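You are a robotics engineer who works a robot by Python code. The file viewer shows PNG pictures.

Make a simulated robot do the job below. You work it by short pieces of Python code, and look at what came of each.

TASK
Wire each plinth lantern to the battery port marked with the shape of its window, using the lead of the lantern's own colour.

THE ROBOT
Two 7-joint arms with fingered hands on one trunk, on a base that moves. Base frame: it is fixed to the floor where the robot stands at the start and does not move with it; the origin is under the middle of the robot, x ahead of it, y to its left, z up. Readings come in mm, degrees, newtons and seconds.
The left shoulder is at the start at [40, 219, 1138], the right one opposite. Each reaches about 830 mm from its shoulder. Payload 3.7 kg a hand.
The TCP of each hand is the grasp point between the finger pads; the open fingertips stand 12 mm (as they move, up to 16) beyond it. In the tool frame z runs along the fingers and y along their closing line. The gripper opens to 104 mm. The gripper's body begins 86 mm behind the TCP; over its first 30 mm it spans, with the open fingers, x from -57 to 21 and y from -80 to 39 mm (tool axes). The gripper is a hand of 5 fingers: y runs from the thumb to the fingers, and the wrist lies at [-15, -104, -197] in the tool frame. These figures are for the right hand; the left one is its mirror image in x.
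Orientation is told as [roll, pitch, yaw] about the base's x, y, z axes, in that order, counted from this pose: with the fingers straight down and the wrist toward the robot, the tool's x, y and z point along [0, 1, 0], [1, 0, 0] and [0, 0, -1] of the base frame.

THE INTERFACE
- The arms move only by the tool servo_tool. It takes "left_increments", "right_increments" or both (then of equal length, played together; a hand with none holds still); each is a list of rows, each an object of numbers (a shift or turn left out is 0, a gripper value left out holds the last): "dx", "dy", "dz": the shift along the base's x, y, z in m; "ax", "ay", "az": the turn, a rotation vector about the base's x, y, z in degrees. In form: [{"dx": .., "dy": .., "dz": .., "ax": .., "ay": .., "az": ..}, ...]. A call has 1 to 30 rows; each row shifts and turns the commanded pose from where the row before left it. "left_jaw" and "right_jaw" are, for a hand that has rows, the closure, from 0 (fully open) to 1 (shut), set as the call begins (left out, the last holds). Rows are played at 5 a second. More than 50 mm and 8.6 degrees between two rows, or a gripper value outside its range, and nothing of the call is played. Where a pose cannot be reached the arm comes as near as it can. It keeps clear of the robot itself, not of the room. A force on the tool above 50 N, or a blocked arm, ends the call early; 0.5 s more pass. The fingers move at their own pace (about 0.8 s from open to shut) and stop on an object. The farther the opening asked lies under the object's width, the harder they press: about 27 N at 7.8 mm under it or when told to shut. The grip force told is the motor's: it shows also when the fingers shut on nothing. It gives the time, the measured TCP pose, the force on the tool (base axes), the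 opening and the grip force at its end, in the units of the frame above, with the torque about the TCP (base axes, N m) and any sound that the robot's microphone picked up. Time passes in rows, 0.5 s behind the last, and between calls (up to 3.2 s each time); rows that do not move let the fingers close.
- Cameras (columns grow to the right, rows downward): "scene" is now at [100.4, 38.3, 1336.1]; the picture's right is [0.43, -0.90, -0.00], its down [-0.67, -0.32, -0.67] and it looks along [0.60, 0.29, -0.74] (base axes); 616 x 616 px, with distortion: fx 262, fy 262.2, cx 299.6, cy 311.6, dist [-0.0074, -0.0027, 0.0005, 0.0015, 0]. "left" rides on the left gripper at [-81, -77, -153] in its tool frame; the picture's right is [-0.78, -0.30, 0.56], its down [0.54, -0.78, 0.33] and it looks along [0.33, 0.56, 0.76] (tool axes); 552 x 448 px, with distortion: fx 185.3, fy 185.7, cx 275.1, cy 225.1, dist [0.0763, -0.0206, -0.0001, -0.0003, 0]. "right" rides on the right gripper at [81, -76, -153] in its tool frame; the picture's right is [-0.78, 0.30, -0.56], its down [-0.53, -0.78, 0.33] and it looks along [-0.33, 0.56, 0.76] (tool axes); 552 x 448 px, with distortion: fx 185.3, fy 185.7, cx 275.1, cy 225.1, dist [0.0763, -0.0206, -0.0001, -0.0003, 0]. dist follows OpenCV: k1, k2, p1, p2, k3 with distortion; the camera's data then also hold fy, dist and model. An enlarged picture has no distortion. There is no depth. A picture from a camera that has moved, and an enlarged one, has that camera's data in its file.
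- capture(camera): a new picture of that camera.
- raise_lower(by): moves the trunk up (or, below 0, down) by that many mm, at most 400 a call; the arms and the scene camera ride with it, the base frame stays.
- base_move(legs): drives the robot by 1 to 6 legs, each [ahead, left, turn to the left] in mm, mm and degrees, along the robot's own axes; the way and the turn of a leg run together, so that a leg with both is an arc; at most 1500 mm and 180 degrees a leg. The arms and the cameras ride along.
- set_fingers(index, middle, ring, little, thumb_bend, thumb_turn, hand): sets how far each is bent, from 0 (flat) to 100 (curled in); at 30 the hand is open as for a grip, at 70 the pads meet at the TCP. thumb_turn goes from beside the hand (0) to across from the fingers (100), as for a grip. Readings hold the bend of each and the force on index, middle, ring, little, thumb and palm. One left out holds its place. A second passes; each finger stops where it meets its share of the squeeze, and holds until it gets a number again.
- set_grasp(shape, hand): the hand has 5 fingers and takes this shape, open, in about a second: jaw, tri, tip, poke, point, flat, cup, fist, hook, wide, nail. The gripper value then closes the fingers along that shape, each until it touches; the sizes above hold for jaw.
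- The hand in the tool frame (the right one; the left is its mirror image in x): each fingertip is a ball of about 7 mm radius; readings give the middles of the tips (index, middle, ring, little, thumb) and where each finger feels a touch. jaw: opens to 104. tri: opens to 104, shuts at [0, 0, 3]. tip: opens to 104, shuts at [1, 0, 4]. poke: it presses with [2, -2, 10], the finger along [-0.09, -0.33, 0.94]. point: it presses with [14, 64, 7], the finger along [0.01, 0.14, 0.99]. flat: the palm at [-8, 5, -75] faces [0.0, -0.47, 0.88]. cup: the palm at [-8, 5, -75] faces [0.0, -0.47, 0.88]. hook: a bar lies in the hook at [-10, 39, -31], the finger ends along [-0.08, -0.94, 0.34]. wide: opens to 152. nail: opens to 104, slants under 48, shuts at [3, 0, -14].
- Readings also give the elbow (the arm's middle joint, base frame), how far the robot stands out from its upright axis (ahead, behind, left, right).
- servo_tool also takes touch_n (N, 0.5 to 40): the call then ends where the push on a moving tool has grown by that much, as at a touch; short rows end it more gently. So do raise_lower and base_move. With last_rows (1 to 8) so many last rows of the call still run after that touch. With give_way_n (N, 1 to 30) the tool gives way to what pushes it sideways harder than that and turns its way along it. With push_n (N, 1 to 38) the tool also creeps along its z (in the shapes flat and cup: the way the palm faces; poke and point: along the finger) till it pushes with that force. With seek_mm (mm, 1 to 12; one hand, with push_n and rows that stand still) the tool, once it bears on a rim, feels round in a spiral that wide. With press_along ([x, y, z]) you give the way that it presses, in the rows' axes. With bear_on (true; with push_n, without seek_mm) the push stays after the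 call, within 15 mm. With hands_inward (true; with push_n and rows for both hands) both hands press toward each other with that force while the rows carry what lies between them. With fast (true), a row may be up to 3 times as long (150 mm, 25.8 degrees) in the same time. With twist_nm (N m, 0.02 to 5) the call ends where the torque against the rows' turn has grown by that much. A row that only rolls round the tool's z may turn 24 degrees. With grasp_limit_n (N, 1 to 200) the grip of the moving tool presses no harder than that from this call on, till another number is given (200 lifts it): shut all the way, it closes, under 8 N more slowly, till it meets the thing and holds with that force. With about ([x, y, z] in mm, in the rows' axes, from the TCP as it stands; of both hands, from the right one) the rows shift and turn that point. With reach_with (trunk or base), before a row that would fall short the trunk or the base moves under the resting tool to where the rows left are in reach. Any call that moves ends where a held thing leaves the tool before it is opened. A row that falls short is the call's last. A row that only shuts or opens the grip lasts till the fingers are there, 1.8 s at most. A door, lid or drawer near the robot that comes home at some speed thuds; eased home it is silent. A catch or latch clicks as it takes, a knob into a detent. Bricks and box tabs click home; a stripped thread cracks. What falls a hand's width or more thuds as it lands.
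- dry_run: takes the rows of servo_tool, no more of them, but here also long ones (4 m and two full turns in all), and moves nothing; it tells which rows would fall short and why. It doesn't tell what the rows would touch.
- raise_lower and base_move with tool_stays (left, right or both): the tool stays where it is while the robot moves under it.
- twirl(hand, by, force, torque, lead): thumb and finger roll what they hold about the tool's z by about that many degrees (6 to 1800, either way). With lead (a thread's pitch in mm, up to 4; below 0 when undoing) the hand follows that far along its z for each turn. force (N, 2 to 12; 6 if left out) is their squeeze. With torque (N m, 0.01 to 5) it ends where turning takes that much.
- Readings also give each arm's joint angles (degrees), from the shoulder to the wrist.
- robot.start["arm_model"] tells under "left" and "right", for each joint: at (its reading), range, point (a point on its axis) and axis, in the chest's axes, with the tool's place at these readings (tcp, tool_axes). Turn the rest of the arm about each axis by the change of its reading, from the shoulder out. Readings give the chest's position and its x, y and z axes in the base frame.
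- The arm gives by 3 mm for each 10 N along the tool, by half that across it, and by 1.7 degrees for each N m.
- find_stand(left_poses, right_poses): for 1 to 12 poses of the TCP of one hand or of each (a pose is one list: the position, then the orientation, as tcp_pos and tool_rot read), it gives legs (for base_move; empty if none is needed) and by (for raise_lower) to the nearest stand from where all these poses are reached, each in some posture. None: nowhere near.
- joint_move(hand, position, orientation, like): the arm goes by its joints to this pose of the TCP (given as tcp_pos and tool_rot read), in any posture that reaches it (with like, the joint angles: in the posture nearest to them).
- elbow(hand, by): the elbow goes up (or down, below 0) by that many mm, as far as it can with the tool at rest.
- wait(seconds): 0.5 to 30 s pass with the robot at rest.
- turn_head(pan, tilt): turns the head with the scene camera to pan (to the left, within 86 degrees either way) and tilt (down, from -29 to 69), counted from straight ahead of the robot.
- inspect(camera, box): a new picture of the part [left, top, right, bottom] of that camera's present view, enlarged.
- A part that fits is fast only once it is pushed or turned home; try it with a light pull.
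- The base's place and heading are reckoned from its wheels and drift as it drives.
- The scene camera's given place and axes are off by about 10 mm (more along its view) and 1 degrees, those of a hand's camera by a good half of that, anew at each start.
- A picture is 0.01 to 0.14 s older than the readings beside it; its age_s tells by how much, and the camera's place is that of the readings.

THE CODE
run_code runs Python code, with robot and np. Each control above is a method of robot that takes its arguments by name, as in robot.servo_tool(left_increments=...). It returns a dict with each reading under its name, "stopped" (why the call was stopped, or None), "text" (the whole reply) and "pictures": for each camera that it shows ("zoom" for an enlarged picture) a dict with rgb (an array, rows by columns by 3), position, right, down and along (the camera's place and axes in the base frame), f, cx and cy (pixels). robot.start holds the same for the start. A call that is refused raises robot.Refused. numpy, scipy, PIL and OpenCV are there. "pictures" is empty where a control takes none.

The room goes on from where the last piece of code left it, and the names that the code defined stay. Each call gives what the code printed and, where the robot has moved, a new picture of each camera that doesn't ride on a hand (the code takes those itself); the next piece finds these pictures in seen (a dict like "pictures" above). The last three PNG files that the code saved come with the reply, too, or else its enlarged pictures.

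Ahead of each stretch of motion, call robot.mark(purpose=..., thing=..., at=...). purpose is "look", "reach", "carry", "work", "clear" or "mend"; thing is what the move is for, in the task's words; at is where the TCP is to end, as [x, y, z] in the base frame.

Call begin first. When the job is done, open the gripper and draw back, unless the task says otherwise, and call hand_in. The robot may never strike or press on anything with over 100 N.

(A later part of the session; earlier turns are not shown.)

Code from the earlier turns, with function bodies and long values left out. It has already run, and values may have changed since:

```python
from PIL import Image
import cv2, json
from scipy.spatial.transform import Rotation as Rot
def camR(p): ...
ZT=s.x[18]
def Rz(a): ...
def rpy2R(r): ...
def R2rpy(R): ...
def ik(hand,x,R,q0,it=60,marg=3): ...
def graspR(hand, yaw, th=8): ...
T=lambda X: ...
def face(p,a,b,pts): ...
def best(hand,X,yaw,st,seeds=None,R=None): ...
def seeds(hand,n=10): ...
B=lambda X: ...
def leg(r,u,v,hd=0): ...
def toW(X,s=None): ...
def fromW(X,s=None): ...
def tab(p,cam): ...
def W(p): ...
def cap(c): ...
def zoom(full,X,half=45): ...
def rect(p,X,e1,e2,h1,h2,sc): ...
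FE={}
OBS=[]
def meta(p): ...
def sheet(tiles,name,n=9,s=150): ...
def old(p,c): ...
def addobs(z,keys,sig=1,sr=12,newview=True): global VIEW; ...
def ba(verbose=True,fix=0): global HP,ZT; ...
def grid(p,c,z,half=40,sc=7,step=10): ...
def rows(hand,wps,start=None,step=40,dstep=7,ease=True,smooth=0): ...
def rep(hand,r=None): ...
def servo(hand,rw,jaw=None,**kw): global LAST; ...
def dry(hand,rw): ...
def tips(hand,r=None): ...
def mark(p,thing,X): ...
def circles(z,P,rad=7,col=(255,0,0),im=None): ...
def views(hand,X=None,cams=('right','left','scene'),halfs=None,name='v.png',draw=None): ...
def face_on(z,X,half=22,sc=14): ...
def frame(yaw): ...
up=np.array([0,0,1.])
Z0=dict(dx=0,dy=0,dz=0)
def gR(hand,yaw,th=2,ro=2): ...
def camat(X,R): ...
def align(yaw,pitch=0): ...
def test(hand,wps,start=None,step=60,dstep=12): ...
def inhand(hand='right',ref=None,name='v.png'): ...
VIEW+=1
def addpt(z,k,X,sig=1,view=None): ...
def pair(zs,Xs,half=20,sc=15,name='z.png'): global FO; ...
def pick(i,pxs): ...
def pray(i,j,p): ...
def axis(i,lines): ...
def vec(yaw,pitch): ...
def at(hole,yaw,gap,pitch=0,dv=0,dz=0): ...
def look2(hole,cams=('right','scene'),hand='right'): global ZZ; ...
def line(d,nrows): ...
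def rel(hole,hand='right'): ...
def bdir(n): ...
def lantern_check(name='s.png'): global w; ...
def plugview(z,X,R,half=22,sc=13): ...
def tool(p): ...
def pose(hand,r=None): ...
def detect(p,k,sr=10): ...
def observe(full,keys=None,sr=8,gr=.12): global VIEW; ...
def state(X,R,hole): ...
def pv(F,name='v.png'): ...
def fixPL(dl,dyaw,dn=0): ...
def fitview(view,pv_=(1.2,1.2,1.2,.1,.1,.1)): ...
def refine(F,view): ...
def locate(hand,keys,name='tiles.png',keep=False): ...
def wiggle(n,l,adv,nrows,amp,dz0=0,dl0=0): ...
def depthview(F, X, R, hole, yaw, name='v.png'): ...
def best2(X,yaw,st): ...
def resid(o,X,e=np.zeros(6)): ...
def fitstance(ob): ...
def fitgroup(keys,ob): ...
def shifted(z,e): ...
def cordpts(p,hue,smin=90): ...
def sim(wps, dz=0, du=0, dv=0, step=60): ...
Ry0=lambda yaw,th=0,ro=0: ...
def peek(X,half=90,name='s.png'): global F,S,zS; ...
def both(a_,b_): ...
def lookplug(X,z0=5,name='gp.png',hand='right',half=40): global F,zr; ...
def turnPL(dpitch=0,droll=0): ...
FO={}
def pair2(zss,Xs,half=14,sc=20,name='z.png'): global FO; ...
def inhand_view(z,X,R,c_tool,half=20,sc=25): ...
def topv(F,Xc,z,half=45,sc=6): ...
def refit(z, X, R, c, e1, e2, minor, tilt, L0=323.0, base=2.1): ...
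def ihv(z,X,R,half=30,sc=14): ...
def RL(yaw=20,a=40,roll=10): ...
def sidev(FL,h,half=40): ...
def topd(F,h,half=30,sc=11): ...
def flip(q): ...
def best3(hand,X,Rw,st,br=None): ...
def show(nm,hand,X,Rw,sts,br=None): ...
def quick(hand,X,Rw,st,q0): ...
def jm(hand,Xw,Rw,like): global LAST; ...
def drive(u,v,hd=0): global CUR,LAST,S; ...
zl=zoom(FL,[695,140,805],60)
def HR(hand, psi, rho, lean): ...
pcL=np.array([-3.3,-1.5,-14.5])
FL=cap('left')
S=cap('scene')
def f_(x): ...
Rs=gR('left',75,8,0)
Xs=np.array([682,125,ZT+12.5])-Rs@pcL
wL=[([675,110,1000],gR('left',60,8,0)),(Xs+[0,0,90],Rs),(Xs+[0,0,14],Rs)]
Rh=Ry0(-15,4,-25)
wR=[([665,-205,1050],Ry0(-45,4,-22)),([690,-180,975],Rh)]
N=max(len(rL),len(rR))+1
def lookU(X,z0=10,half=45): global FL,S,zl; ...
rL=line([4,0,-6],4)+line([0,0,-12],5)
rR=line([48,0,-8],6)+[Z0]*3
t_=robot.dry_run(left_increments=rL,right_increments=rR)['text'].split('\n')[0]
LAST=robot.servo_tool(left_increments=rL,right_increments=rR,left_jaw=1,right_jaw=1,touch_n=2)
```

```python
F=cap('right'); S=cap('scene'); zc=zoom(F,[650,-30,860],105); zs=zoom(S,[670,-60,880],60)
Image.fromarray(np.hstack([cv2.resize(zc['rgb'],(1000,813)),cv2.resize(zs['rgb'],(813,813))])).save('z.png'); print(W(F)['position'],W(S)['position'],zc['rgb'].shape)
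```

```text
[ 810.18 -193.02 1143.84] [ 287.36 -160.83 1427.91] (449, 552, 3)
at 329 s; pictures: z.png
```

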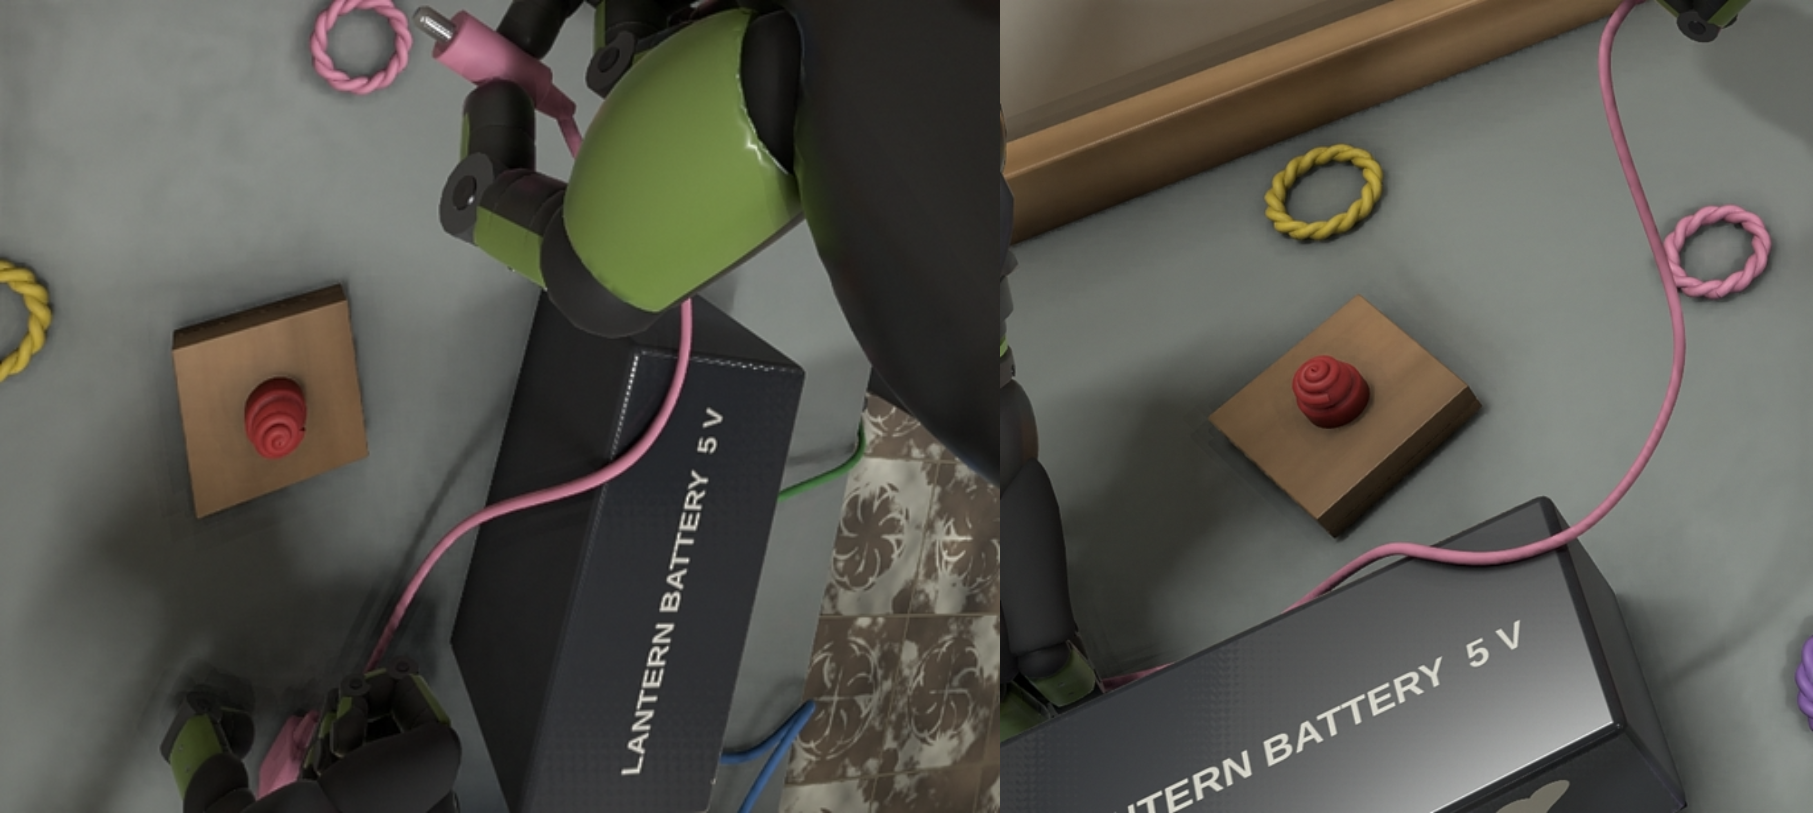

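```python
servo('right',line([0,0,45],3)+line([-6,0,35],4)+[Z0]*2,jaw=1)
lookU([688,125,ZT+8],10)
```

```text
t 331.3 stop None | right X [ 733.43 -181.79 1046.79] yaw -16.7 lean 3.5 roll -25.3 F [ 0.13 -0.25 -0.4 ] open 5.6 grip 11.2
   q [97.8, -1.3, -93.7, 59.8, -89.3, 99.7, -24.4] elbow [ 493. -396. 1263.] ff [9.9, 0.1, 0.1, 0.1, 9.5, 0.0]
    ["right joints allow a turn about the tool's z of: [50.0, -240.0]", 'left_mean force: [-0.04, 0.28, 0.13]', 'right_mean force: [0.17, -0.37, -0.13]', 'right_touch: [[4.9, 4.2, -13.3], -, -, -, [4.1, -8.0, -14.1]]']
at 332 s; pictures: scene, z.png
```

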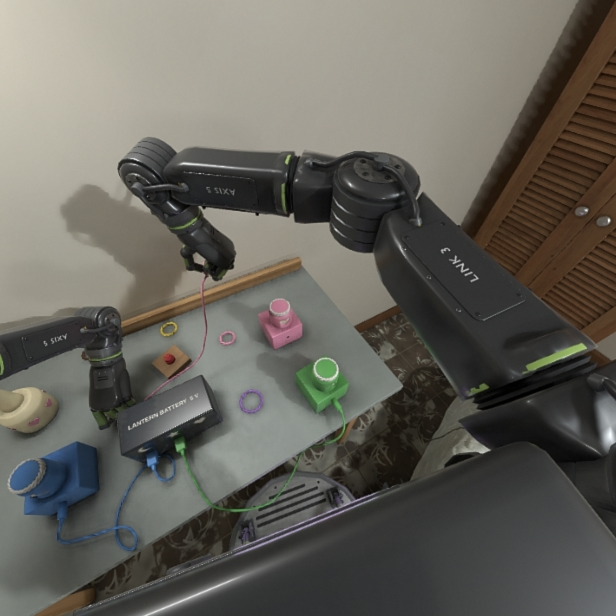

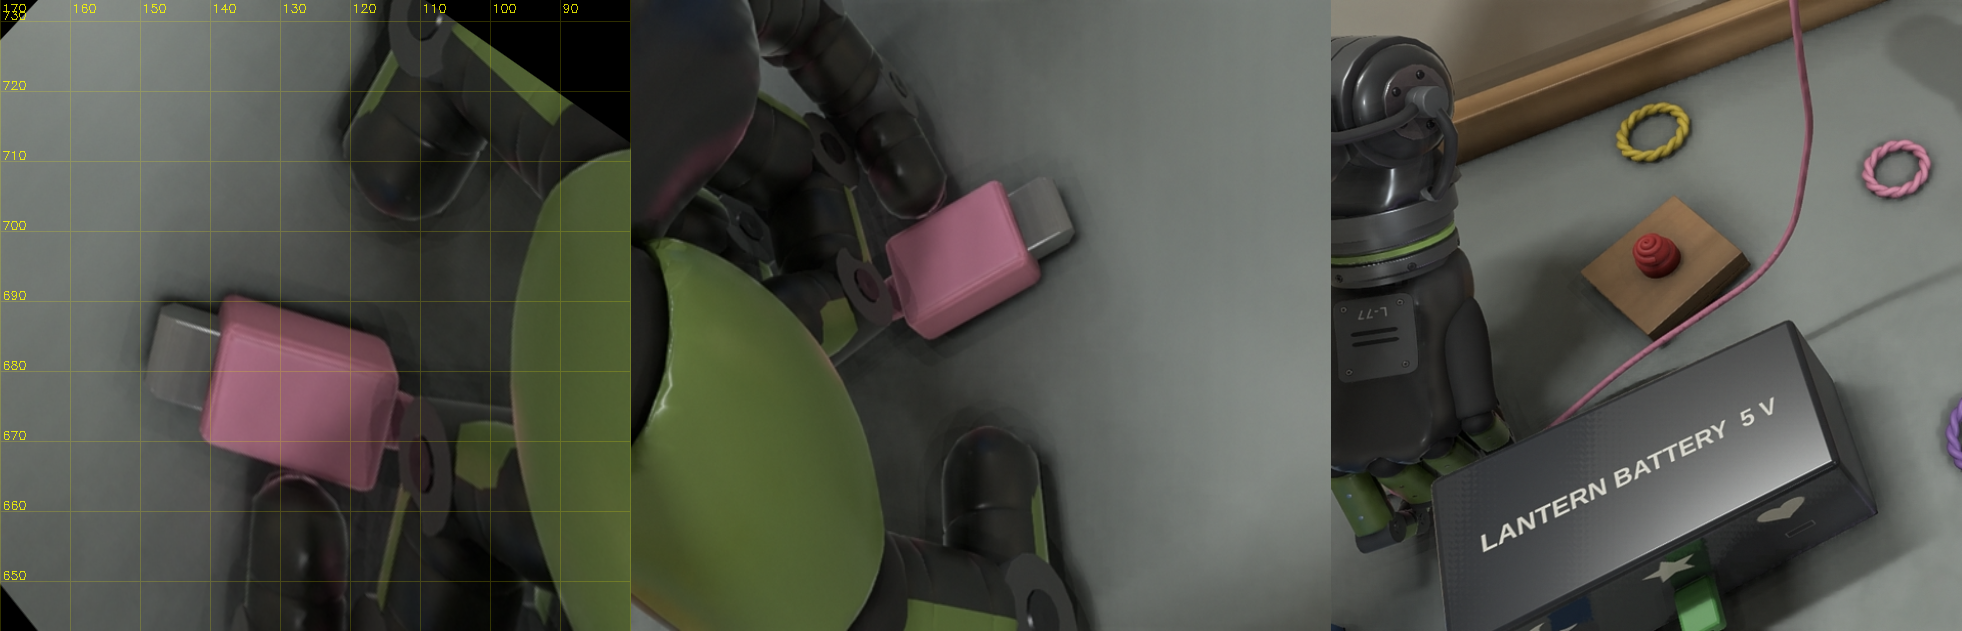

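```python
XL,RLc=tool(FL); cU=np.array([674.6,127.3,ZT]); Rs=gR('left',73.5,8,0); Xk=cU-frame(73.5)[0]*4+up*6.5-Rs@np.array([-3.0,-1.0,-14.5]); print(Xk-XL)
mark('reach','pink lead flat plug',Xk)
servo('left',rows('left',[(np.r_[Xk[:2],795.5],Rs)],step=3.5,ease=False)+line([0,0,-7],4),jaw=.66,touch_n=2.5)
lookU([675,127,ZT+8],10)
```

```text
[-9.81  2.43 -5.07]
t 334.0 stop stopped in row 7 (left hand): the force on the tool changed by as much as was asked; the commanded pose now lies on the row's line, as far along as the tool got | left X [672.24 124.01 791.46] yaw 73.6 lean 8.2 roll 0.0 F [-0.41  0.67  2.3 ] open 34.8 grip 0.1
   q [80.8, 32.3, -124.4, 63.4, -69.9, 88.3, 24.3] elbow [ 572.  167. 1167.] ff [0.2, 0.0, 0.1, 0.1, 1.3, 0.0]
    ["left joints allow a turn about the tool's z of: [150.0, -130.0]", "stopped in row 7 (left hand): the force on the tool changed by as much as was asked; the commanded pose now lies on the row's line, as far along as the tool got", 'left_touch: [-, -, -, -, [2.7, -28.4, -7.0]]', 'right_touch: [[5.4, 3.7, -13.3], -, -, -, [4.1, -8.8, -14.4]]']
at 334 s; pictures: scene, z.png
```

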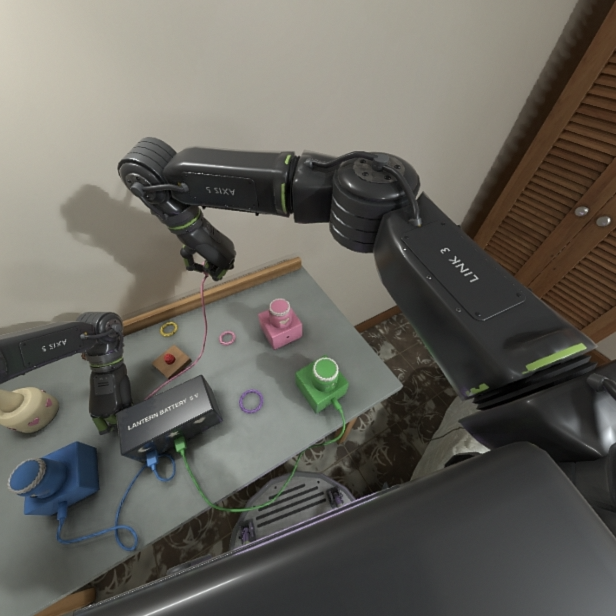

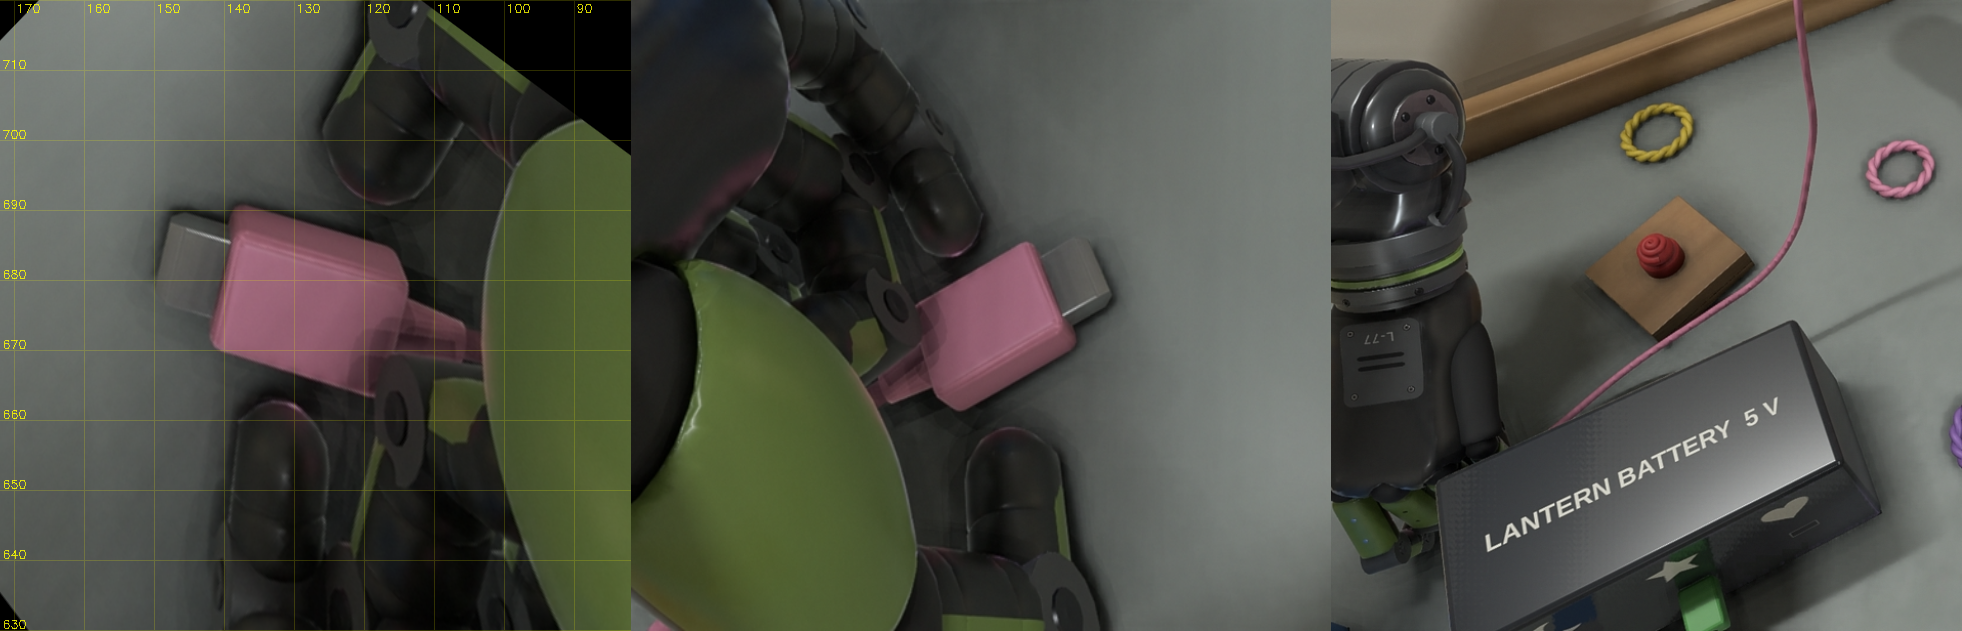

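```python
servo('left',line(-frame(73.5)[0]*1.2+frame(-16.5)[0]*1,2)+[Z0]*4,jaw=1,push_n=3,grasp_limit_n=6)
FL=cap('left'); XL0,RL0=tool(FL); ZL0=zoom(FL,[675,130,ZT+6],44)
Image.fromarray(np.hstack([grid(ZL0,(676,131),ZT+10,26,16),grid(ZL0,(676,131),ZT+7.25,26,16)])).save('z.png'); print(LAST['left_fingertips'],W(FL)['position'])
```

```text
t 336.3 stop None | left X [673.75 123.14 791.46] yaw 73.7 lean 8.1 roll 0.2 F [ 0.63 -0.63  2.5 ] open 12.4 grip 6.3
   q [80.7, 31.9, -124.3, 62.8, -69.8, 88.6, 24.1] elbow [ 576.  163. 1169.] ff [10.6, 0.0, 0.0, 0.1, 8.8, 0.0]
    ["left joints allow a turn about the tool's z of: [150.0, -130.0]", 'left_mean force: [0.45, -0.02, 2.99]', 'left_touch: [[-4.3, 9.0, -11.1], -, -, -, [-2.1, -10.2, -15.4]]', 'right_mean force: [-0.04, 0.0, -0.15]', 'right_touch: [[4.4, 3.8, -13.3], -, -, -, [4.4, -7.6, -13.4]]']
[[-4.3, 13.3, -12.9], [8.1, -3.3, -55.9], [25.4, -6.1, -63.5], [36.2, -6.1, -69.2], [-3.5, -15.5, -15.0]] [762.59 156.95 947.89]
at 336 s; pictures: scene, z.png
```

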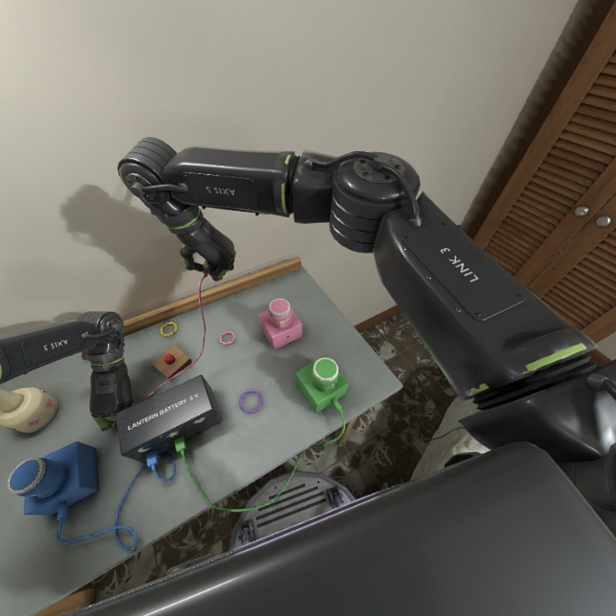

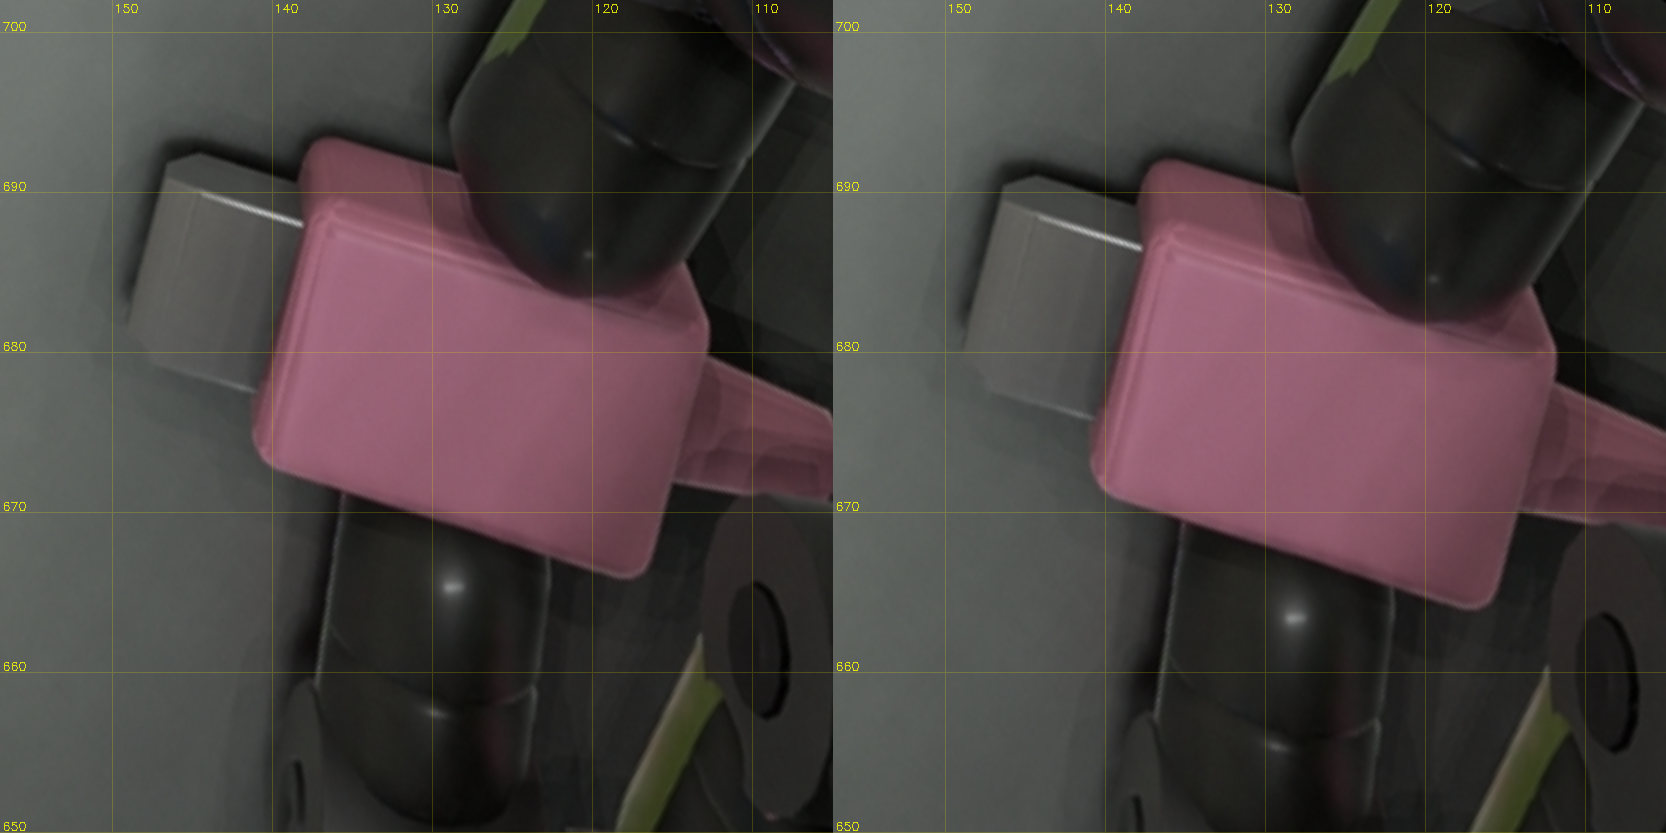

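```python
nU=frame(72.6)[0]; tipW=np.array([681.2,139.2,ZT+5])+nU*9.4
PLU=dict(tip=RL0.T@(tipW-XL0),ax=RL0.T@nU,up=RL0.T@up); PL=PLU; print(PL)
hH=FE['p_heart']['X']; YH=-0.2
mark('carry','pink lead flat plug to the heart port',at(hH,YH,-9.4)[0])
servo('left',line([2,0,24],3)+[Z0],jaw=1,grasp_limit_n=7)
XL,RLc=pose('left'); X,R=pose('right')
wL=[(XL+[2,-5,80],RLc),([625,75,985],gR('left',52,8,0)),([525,-5,985],gR('left',22,8,0)),([462,-52,895],gR('left',4,16,0)),at(hH,YH,38,12)]
wR=[([700,-240,1085],Ry0(-14,4,-24)),([630,-345,1085],Ry0(-8,4,-22)),([600,-372,990],Ry0(-2,4,-20))]
rL=rows('left',wL,step=26,dstep=5,smooth=2); rR=rows('right',wR,step=15.5,dstep=5,smooth=2); N=max(len(rL),len(rR))+1; print(len(rL),len(rR)); rL+=[Z0]*(N-len(rL)); rR+=[Z0]*(N-len(rR))
t_=robot.dry_run(left_increments=rL,right_increments=rR)['text'].split('\n')[0]; print(N,t_)
FL=cap('left'); X1,R1=tool(FL); z1=zoom(FL,X1+R1@PL['tip']*.7,44)
Image.fromarray(np.hstack([plugview(ZL0,XL0,RL0),plugview(z1,X1,R1)])).save('v.png')
```

```text
{'tip': array([-28.54,  -2.78,  -9.55]), 'ax': array([-0.99, -0.02,  0.14]), 'up': array([-0.14,  0.  , -0.99])}
t 337.4 stop None | left X [675.3  123.42 814.31] yaw 73.7 lean 8.1 roll -0.0 F [-0.13 -0.38 -0.5 ] open 11.8 grip 6.9
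   q [83.6, 33.6, -124.0, 66.2, -69.7, 90.4, 25.4] elbow [ 573.  171. 1182.] ff [7.4, 0.1, 0.0, 0.0, 7.5, 0.0]
    ["left joints allow a turn about the tool's z of: [160.0, -130.0]", 'left_touch: [[-4.9, 8.2, -13.1], -, -, -, [-2.4, -10.1, -15.0]]', 'right_touch: [[4.7, 3.5, -12.7], -, -, -, [4.6, -7.1, -13.6]]']
23 21
24 every row is in reach
at 337 s; pictures: scene, v.png
```

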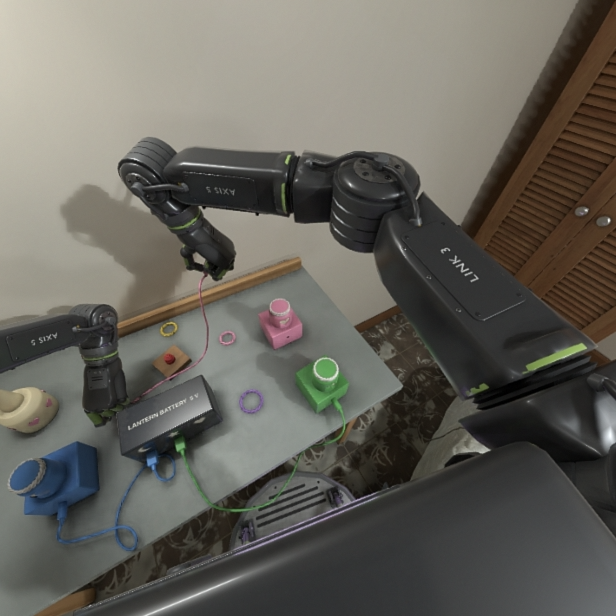

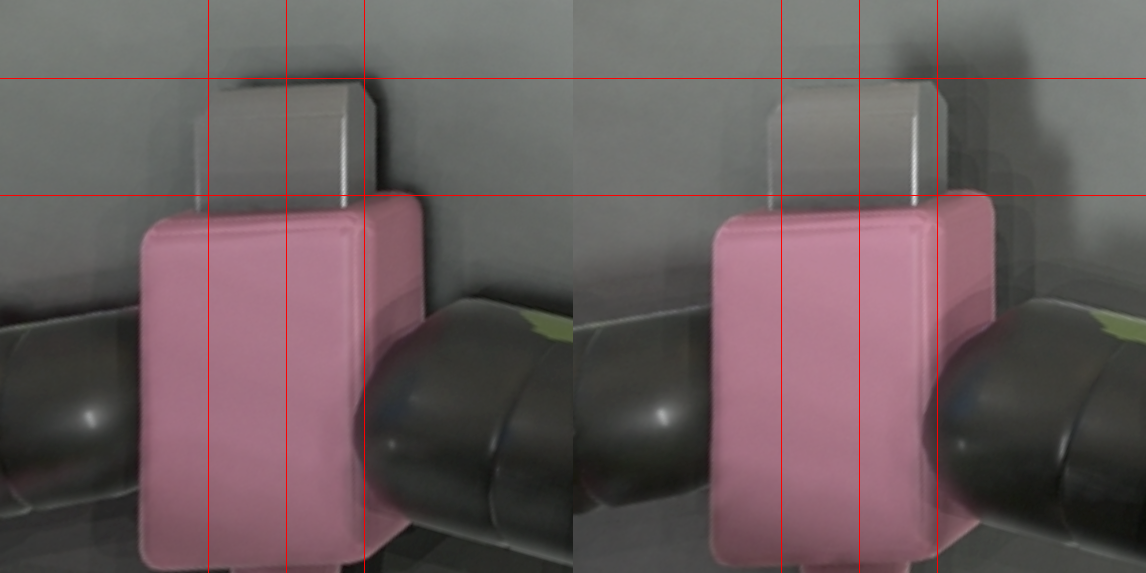

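```python
LAST=robot.servo_tool(left_increments=rL,right_increments=rR,left_jaw=1,right_jaw=1,grasp_limit_n=11.5); rep('left'); rep('right')
X,R,F=locate('left',['p_heart','s_heart','s_star','s_moon','t1','t2','t3']); state(X,R,hH); X1,R1=tool(F); z1=zoom(F,X1+R1@PL['tip']*.7,44)
S=cap('scene'); zs=zoom(S,hH-[30,0,0],50)
Image.fromarray(np.hstack([plugview(z1,X1,R1),cv2.resize(F['rgb'],(706,573)),cv2.resize(zs['rgb'],(573,573))])).save('v.png')
```

```text
t 343.2 stop None | left X [466.56 -56.19 814.68] yaw 1.0 lean 19.9 roll -0.2 F [0.79 0.47 1.2 ] open 11.0 grip 11.4
   q [78.4, -0.5, -130.8, 116.3, -104.3, 98.6, 55.6] elbow [ 574.  -10. 1149.] ff [11.9, 0.1, 0.0, 0.1, 11.6, 0.1]
    ["left joints allow a turn about the tool's z of: [60.0, -170.0]", "right joints allow a turn about the tool's z of: [240.0, -110.0]", 'left_touch: [[-3.1, 7.5, -12.8], -, -, -, [-3.0, -10.5, -14.9]]', 'right_touch: [[2.8, 3.8, -12.1], -, -, -, [1.0, -8.4, -13.9]]']
t 343.2 stop None | right X [ 599.61 -372.16  989.45] yaw -3.4 lean 3.8 roll -20.2 F [-1.14  0.38 -0.1 ] open 5.6 grip 10.9
   q [98.6, 39.6, -103.0, 109.7, -97.6, 93.8, -27.9] elbow [ 391. -589. 1259.] ff [10.7, 0.1, 0.0, 0.0, 10.5, 0.0]
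    ["left joints allow a turn about the tool's z of: [60.0, -170.0]", "right joints allow a turn about the tool's z of: [240.0, -110.0]", 'left_touch: [[-3.1, 7.5, -12.8], -, -, -, [-3.0, -10.5, -14.9]]', 'right_touch: [[2.8, 3.8, -12.1], -, -, -, [1.0, -8.4, -13.9]]']
   correction at TCP [ 0.35  0.81 -0.33] res 0.44 7
   tip-hole [-37.49  -0.94   0.69] yaw -0.0 pitch 11.8 roll -0.1
at 343 s; pictures: scene, tiles.png, v.png
```

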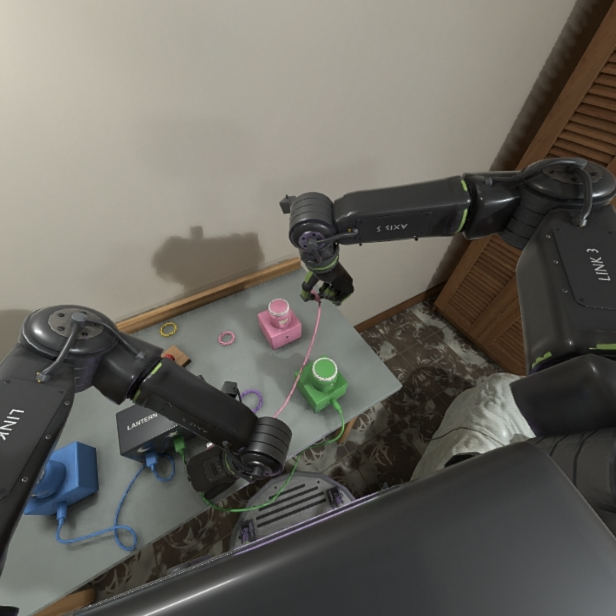

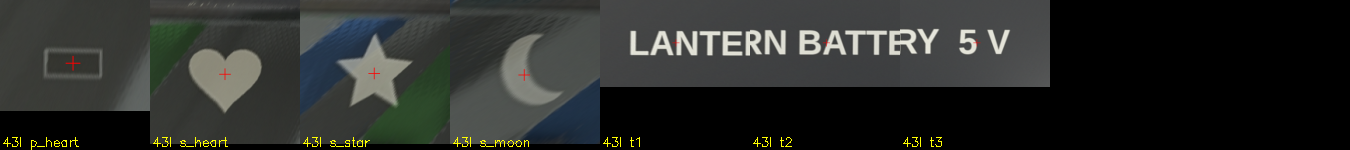

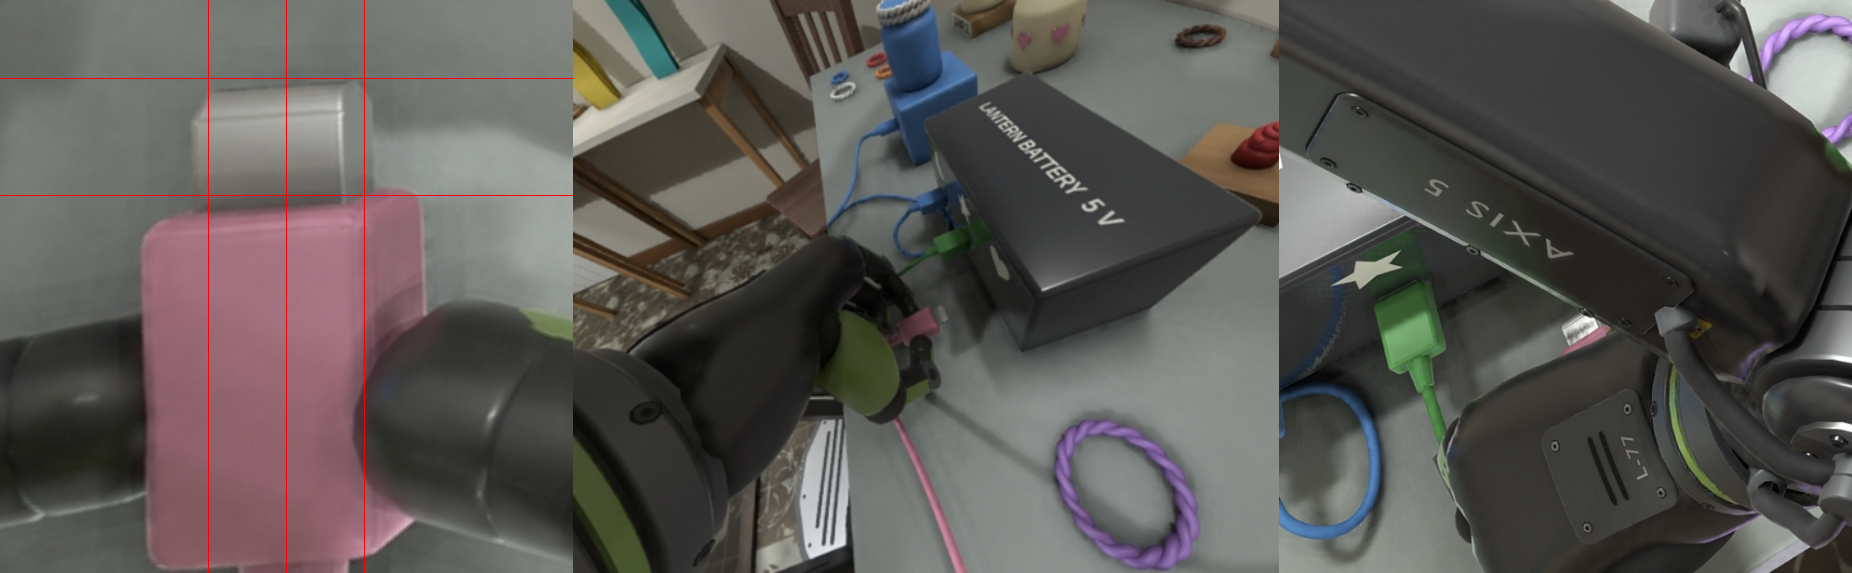

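```python
Xr,Rr_=X,R; FLk=F
Fr=cap('right'); tip1=X1+R1@PL['tip']; zr=zoom(Fr,(tip1+hH)/2,44); zl=zoom(FLk,(tip1+hH)/2,44); zs=zoom(S,tip1,50)
pair2([[zl,zr,zs],[zl,zr,zs]],[tip1,hH],half=16,sc=19); print(tip1,W(Fr)['position'],W(FLk)['position'])
```

```text
[490.18 -58.5  833.39] [ 671.86 -352.63 1166.21] [ 491.96 -130.5   980.04]
at 343 s; pictures: z.png
```

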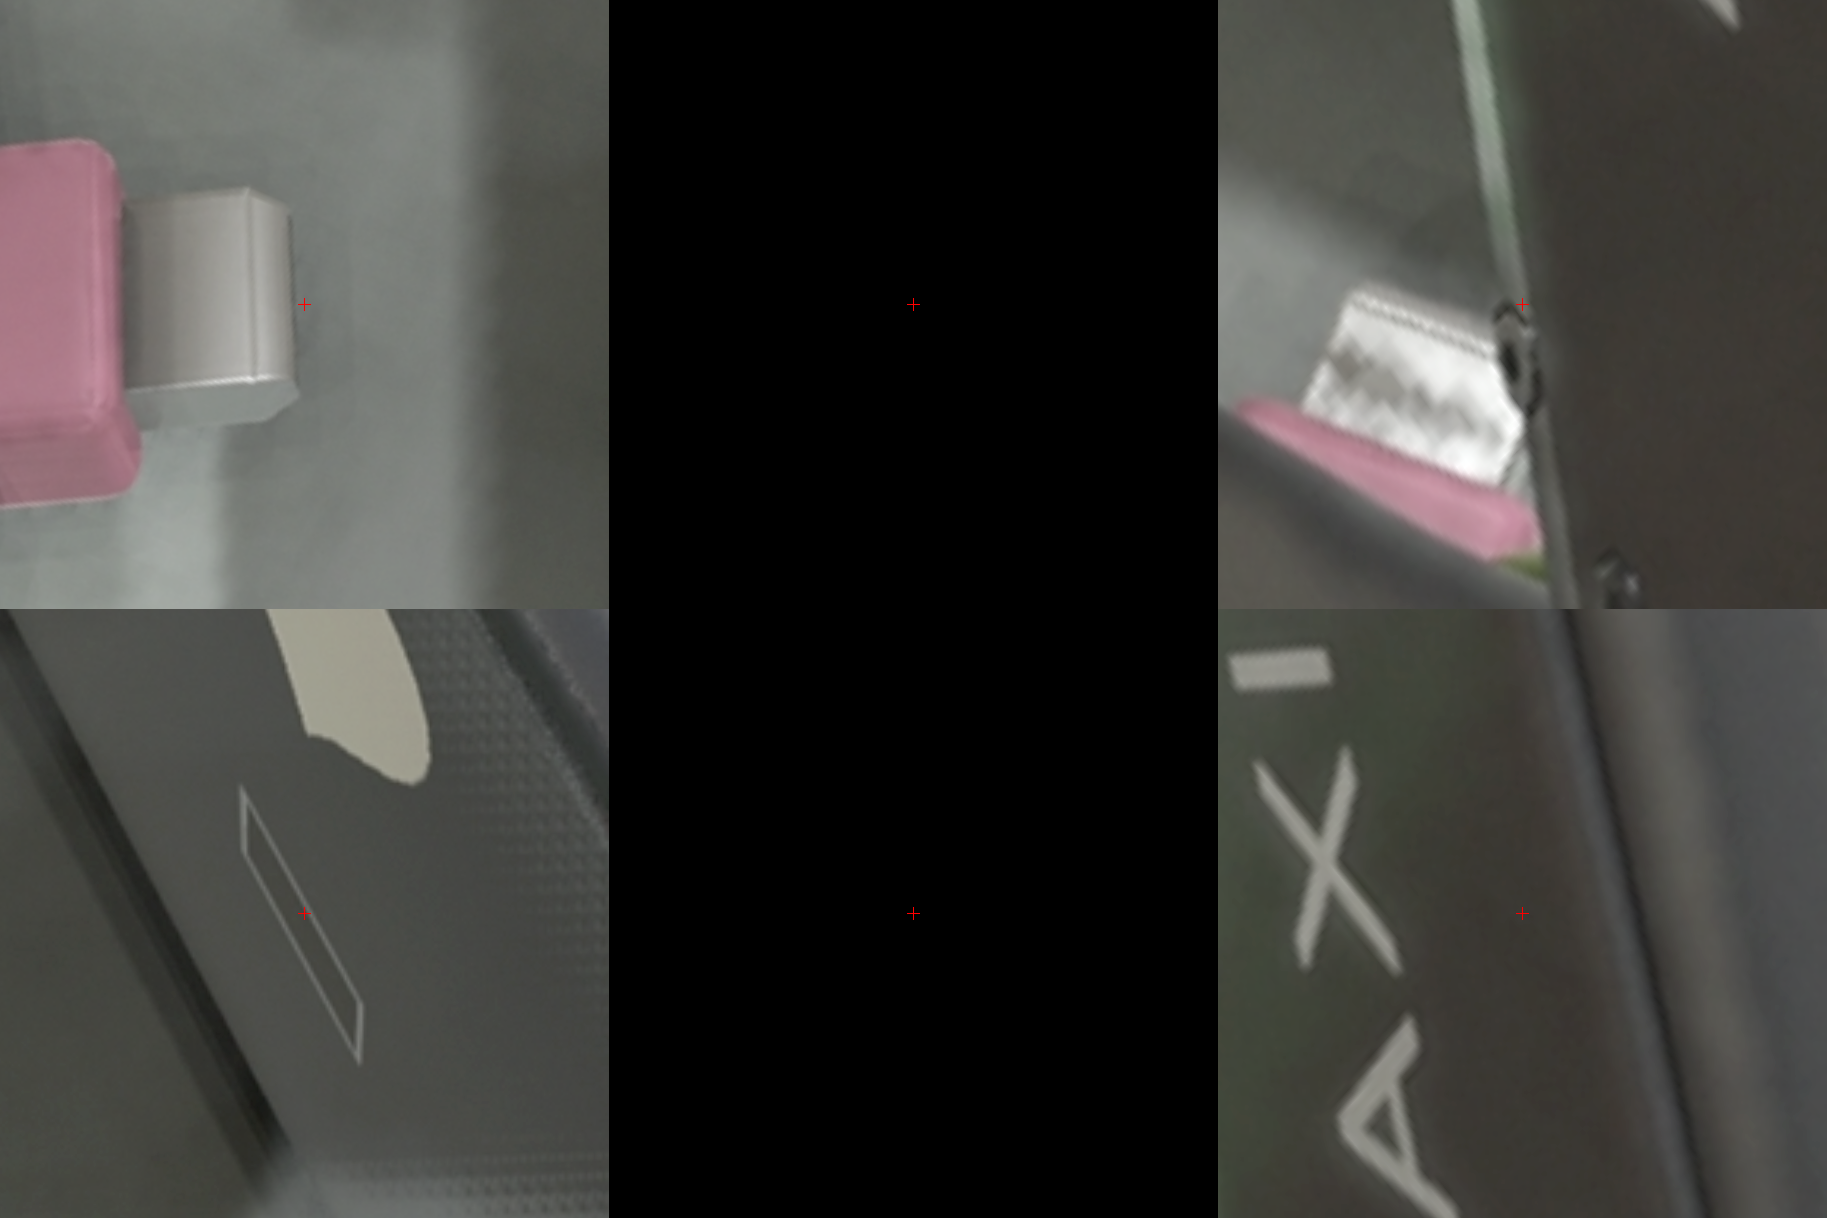

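```python
n0=len(OBS); t=observe(S,['s_star','s_moon','t1','h_P','pinkring','yellow','brown'],sr=10); sheet(t,'tiles.png')
wS=W(S); ob=OBS[n0:]; print([o['k'] for o in ob], list(ob[0].keys()))
e,res_=fitview(VIEW); print(e,np.round(res_,1)); del OBS[n0:]
def ray_of(i,j,p):
    z,X_,a,b,sc,c0=FO[i,j]; n_=2*c0+1; Y=X_+a*((p[0]-j*n_)-c0)/sc+b*((p[1]-i*n_)-c0)/sc; o=W(z)['position']; d=Y-o; return o,d/np.linalg.norm(d)
Rc=camR(wS); dR=Rc@Rot.from_rotvec(np.radians(e[3:])).as_matrix()@Rc.T
def sray(p): o,d=ray_of(0,2,p); return o+Rc@e[:3],dR@d
dL=Rr_@R1.T
def lray(p): o,d=ray_of(0,0,p); return Xr+dL@(o-X1),dL@d
def meet(rs):
    A=sum(np.eye(3)-np.outer(d,d) for o,d in rs); b=sum((np.eye(3)-np.outer(d,d))@o for o,d in rs); P=np.linalg.solve(A,b); return P,[np.linalg.norm(np.cross(P-o,d)).round(2) for o,d in rs]
P1,r1=meet([lray((247,188)),sray((1354,298))]); a_=Rr_@PL['ax']; u_=Rr_@PL['up']; l_=np.cross(u_,a_); t_=Xr+Rr_@PL['tip']
print('corner',[(P1-t_)@v for v in (a_,l_,u_)],r1)
# same corner and its right twin from the left camera alone on the predicted top plane
for p in [(247,188),(251,380),(290,212),(298,395)]:
    o,d=lray(p); h=2.25 if p[0]<260 else 0.5; Q=o+d*((t_+u_*h-o)@u_)/(d@u_); print(p,np.round([(Q-t_)@v for v in (a_,l_,u_)],2))
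```

```text
['s_star', 's_moon', 't1', 'h_P', 'pinkring', 'yellow'] ['cam', 'st', 'view', 'k', 'n', 'pos', 'R', 'sig']
[-0.09  0.09  0.74 -0.02 -0.01  0.  ] [ 0.  -0.1  0.1 -0.  -0.  -0.1  0.1  0.1 -0.6  0.2  0.   0.1]
corner [np.float64(-3.580651477527558), np.float64(7.542060367322905), np.float64(-0.7232958081716158)] [np.float64(0.1), np.float64(0.1)]
(247, 188) [-2.78  5.97  2.25]
(251, 380) [-2.17 -5.3   2.25]
(290, 212) [-0.8   5.29  0.5 ]
(298, 395) [-0.06 -5.49  0.5 ]
at 343 s; pictures: tiles.png
```

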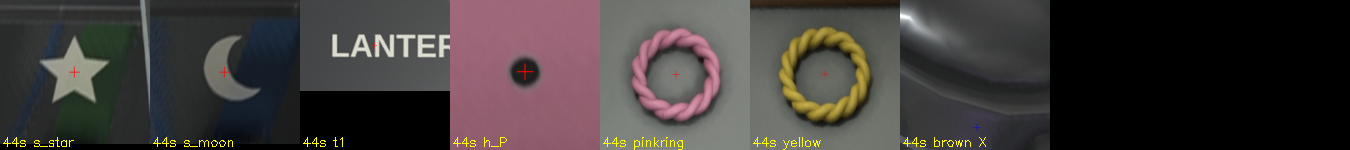

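```python
o,d=lray((294,303)); PL['tip']=PL['tip']+Rr_.T@(d*3.0+l_*.3-a_*.4); fixPL(0,0.6); state(Xr,Rr_,hH)
bf=FE['s_moon']['X']-FE['s_heart']['X']; bt=FE['t1']['X']-FE['t3']['X']; print('battery yaw',np.degrees(np.arctan2(-bf[0],bf[1])),np.degrees(np.arctan2(-bt[0],bt[1])))
YH=-0.3; n,l=frame(YH)
servo('left',rows('left',[at(hH,YH,16,4),at(hH,YH,5,0)],start=(Xr,Rr_),step=11,dstep=4)+[Z0],jaw=1)
X,R,F=locate('left',['t1','t2','t3','purple','yellow','brown']); state(X,R,hH); X1,R1=tool(F); state(X1,R1,hH); z1=zoom(F,X1+R1@PL['tip']*.7,44)
S=cap('scene'); zs=zoom(S,hH-[30,0,0],50)
Image.fromarray(np.hstack([plugview(z1,X1,R1),cv2.resize(F['rgb'],(706,573)),cv2.resize(zs['rgb'],(573,573))])).save('v.png')
```

```text
tip-hole [-37.93   0.69  -2.09] yaw 0.6 pitch 11.8 roll -0.2
battery yaw -0.18752356217479477 -0.4843203429796278
t 344.5 stop None | left X [497.59 -55.37 822.03] yaw 0.1 lean 8.4 roll 0.0 F [ 0.98  0.09 -0.2 ] open 11.0 grip 11.0
   q [80.9, 8.9, -124.2, 113.5, -100.5, 97.3, 35.4] elbow [ 587.   33. 1159.] ff [12.0, 0.0, 0.0, 0.1, 11.6, 0.1]
    ["left joints allow a turn about the tool's z of: [90.0, -180.0]", 'left_touch: [[-2.5, 7.5, -13.2], -, -, -, [-2.4, -10.0, -15.5]]', 'right_touch: [[2.5, 4.5, -12.5], -, -, -, [2.7, -8.0, -14.6]]']
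   correction at TCP [-1.81  0.63 -0.31] res 0.48 4
   tip-hole [-6.33  0.91  0.26] yaw -0.4 pitch 0.2 roll -0.1
   tip-hole [-4.53  0.3   0.6 ] yaw -0.3 pitch 0.2 roll -0.1
at 344 s; pictures: scene, tiles.png, v.png
```

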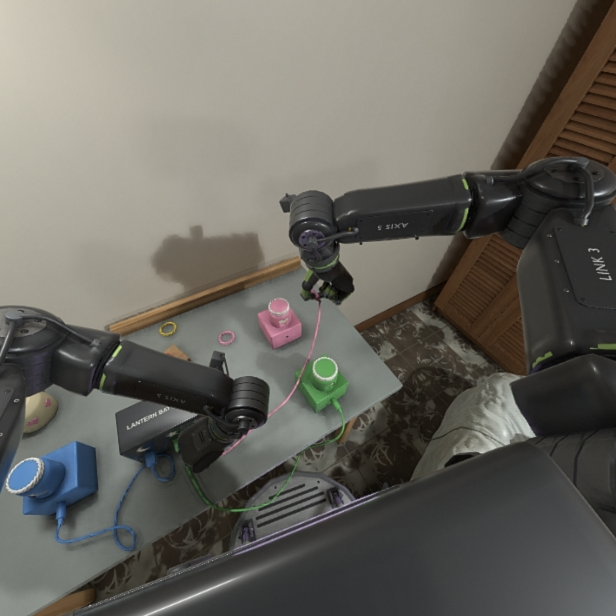

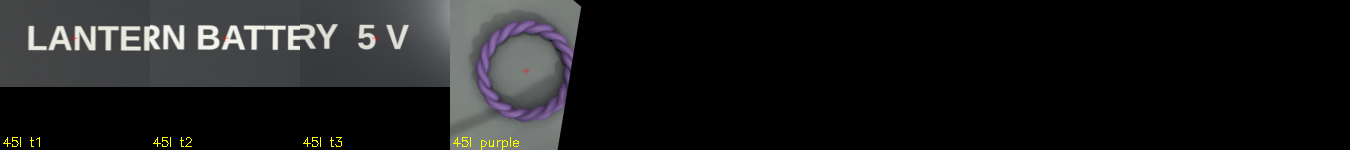

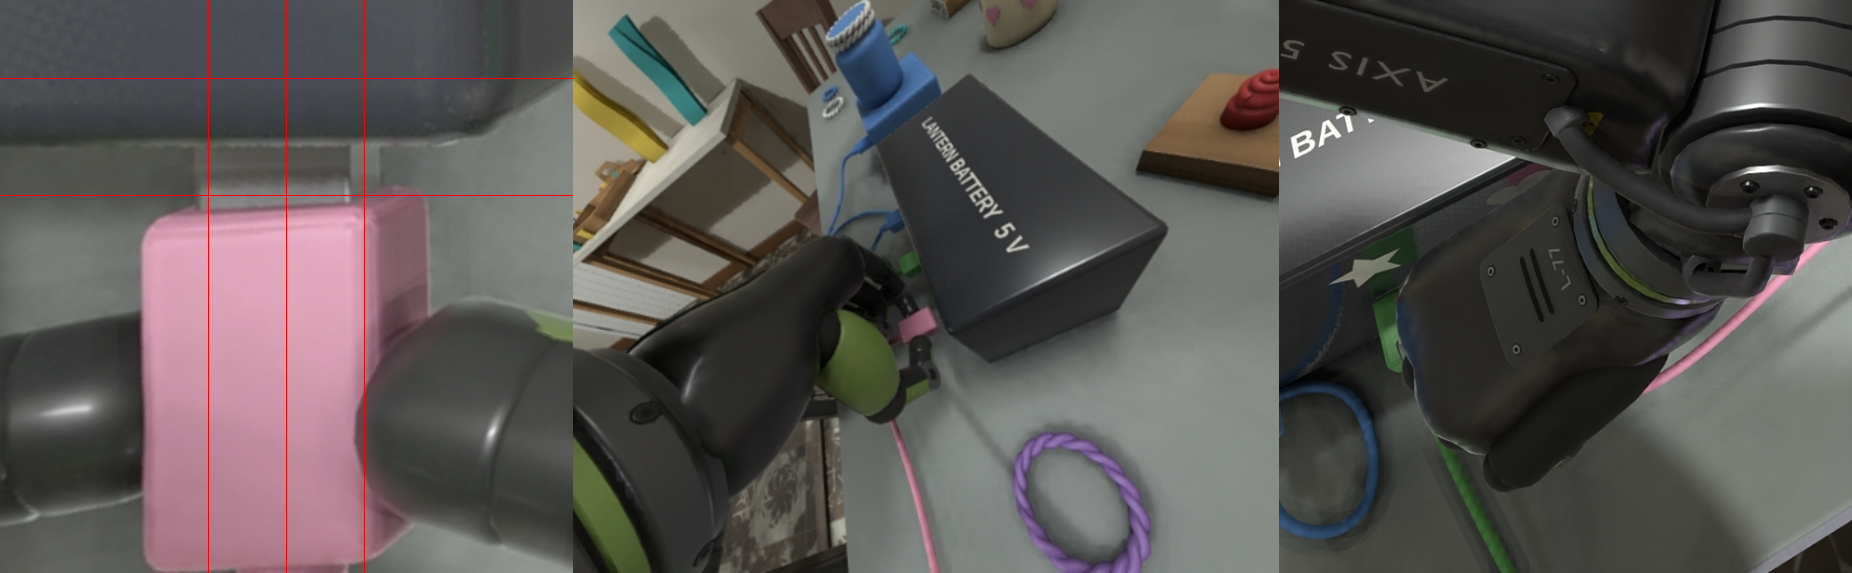

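```python
mark('work','pink lead flat plug into the heart port',at(hH,YH,-9.4)[0])
servo('left',line(n*3-l*.8-up*.2,2)+line(n*8.5,6)+[Z0],jaw=1,touch_n=5)
X,R,F=locate('left',['t1','t2','t3']); state(X,R,hH); X1,R1=tool(F); state(X1,R1,hH); z1=zoom(F,X1+R1@PL['tip']*.7,44)
Image.fromarray(np.hstack([plugview(z1,X1,R1),cv2.resize(F['rgb'],(706,573))])).save('v.png')
```

```text
t 346.9 stop stopped in row 9 (left hand): the force on the tool changed by as much as was asked; the commanded pose now lies on the row's line, as far along as the tool got | left X [506.28 -55.84 820.78] yaw 0.1 lean 8.6 roll 0.1 F [-2.53  0.96  0.2 ] open 11.0 grip 11.3
   q [81.4, 9.3, -124.2, 112.2, -100.6, 97.1, 33.5] elbow [ 587.   40. 1165.] ff [12.0, 0.1, 0.1, 0.0, 11.6, 0.1]
    ["left joints allow a turn about the tool's z of: [90.0, -180.0]", "stopped in row 9 (left hand): the force on the tool changed by as much as was asked; the commanded pose now lies on the row's line, as far along as the tool got", 'left_touch: [[-3.3, 8.4, -12.6], -, -, -, [-2.1, -9.9, -15.4]]', 'right_touch: [[2.9, 3.4, -13.2], -, -, -, [2.5, -7.6, -13.0]]']
   correction at TCP [-0.66  0.44  0.39] res 0.03 3
   tip-hole [ 3.47  0.25 -0.17] yaw -0.4 pitch 0.5 roll -0.1
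   tip-hole [ 4.12 -0.18 -0.55] yaw -0.3 pitch 0.5 roll -0.1
at 347 s; pictures: scene, tiles.png, v.png
```

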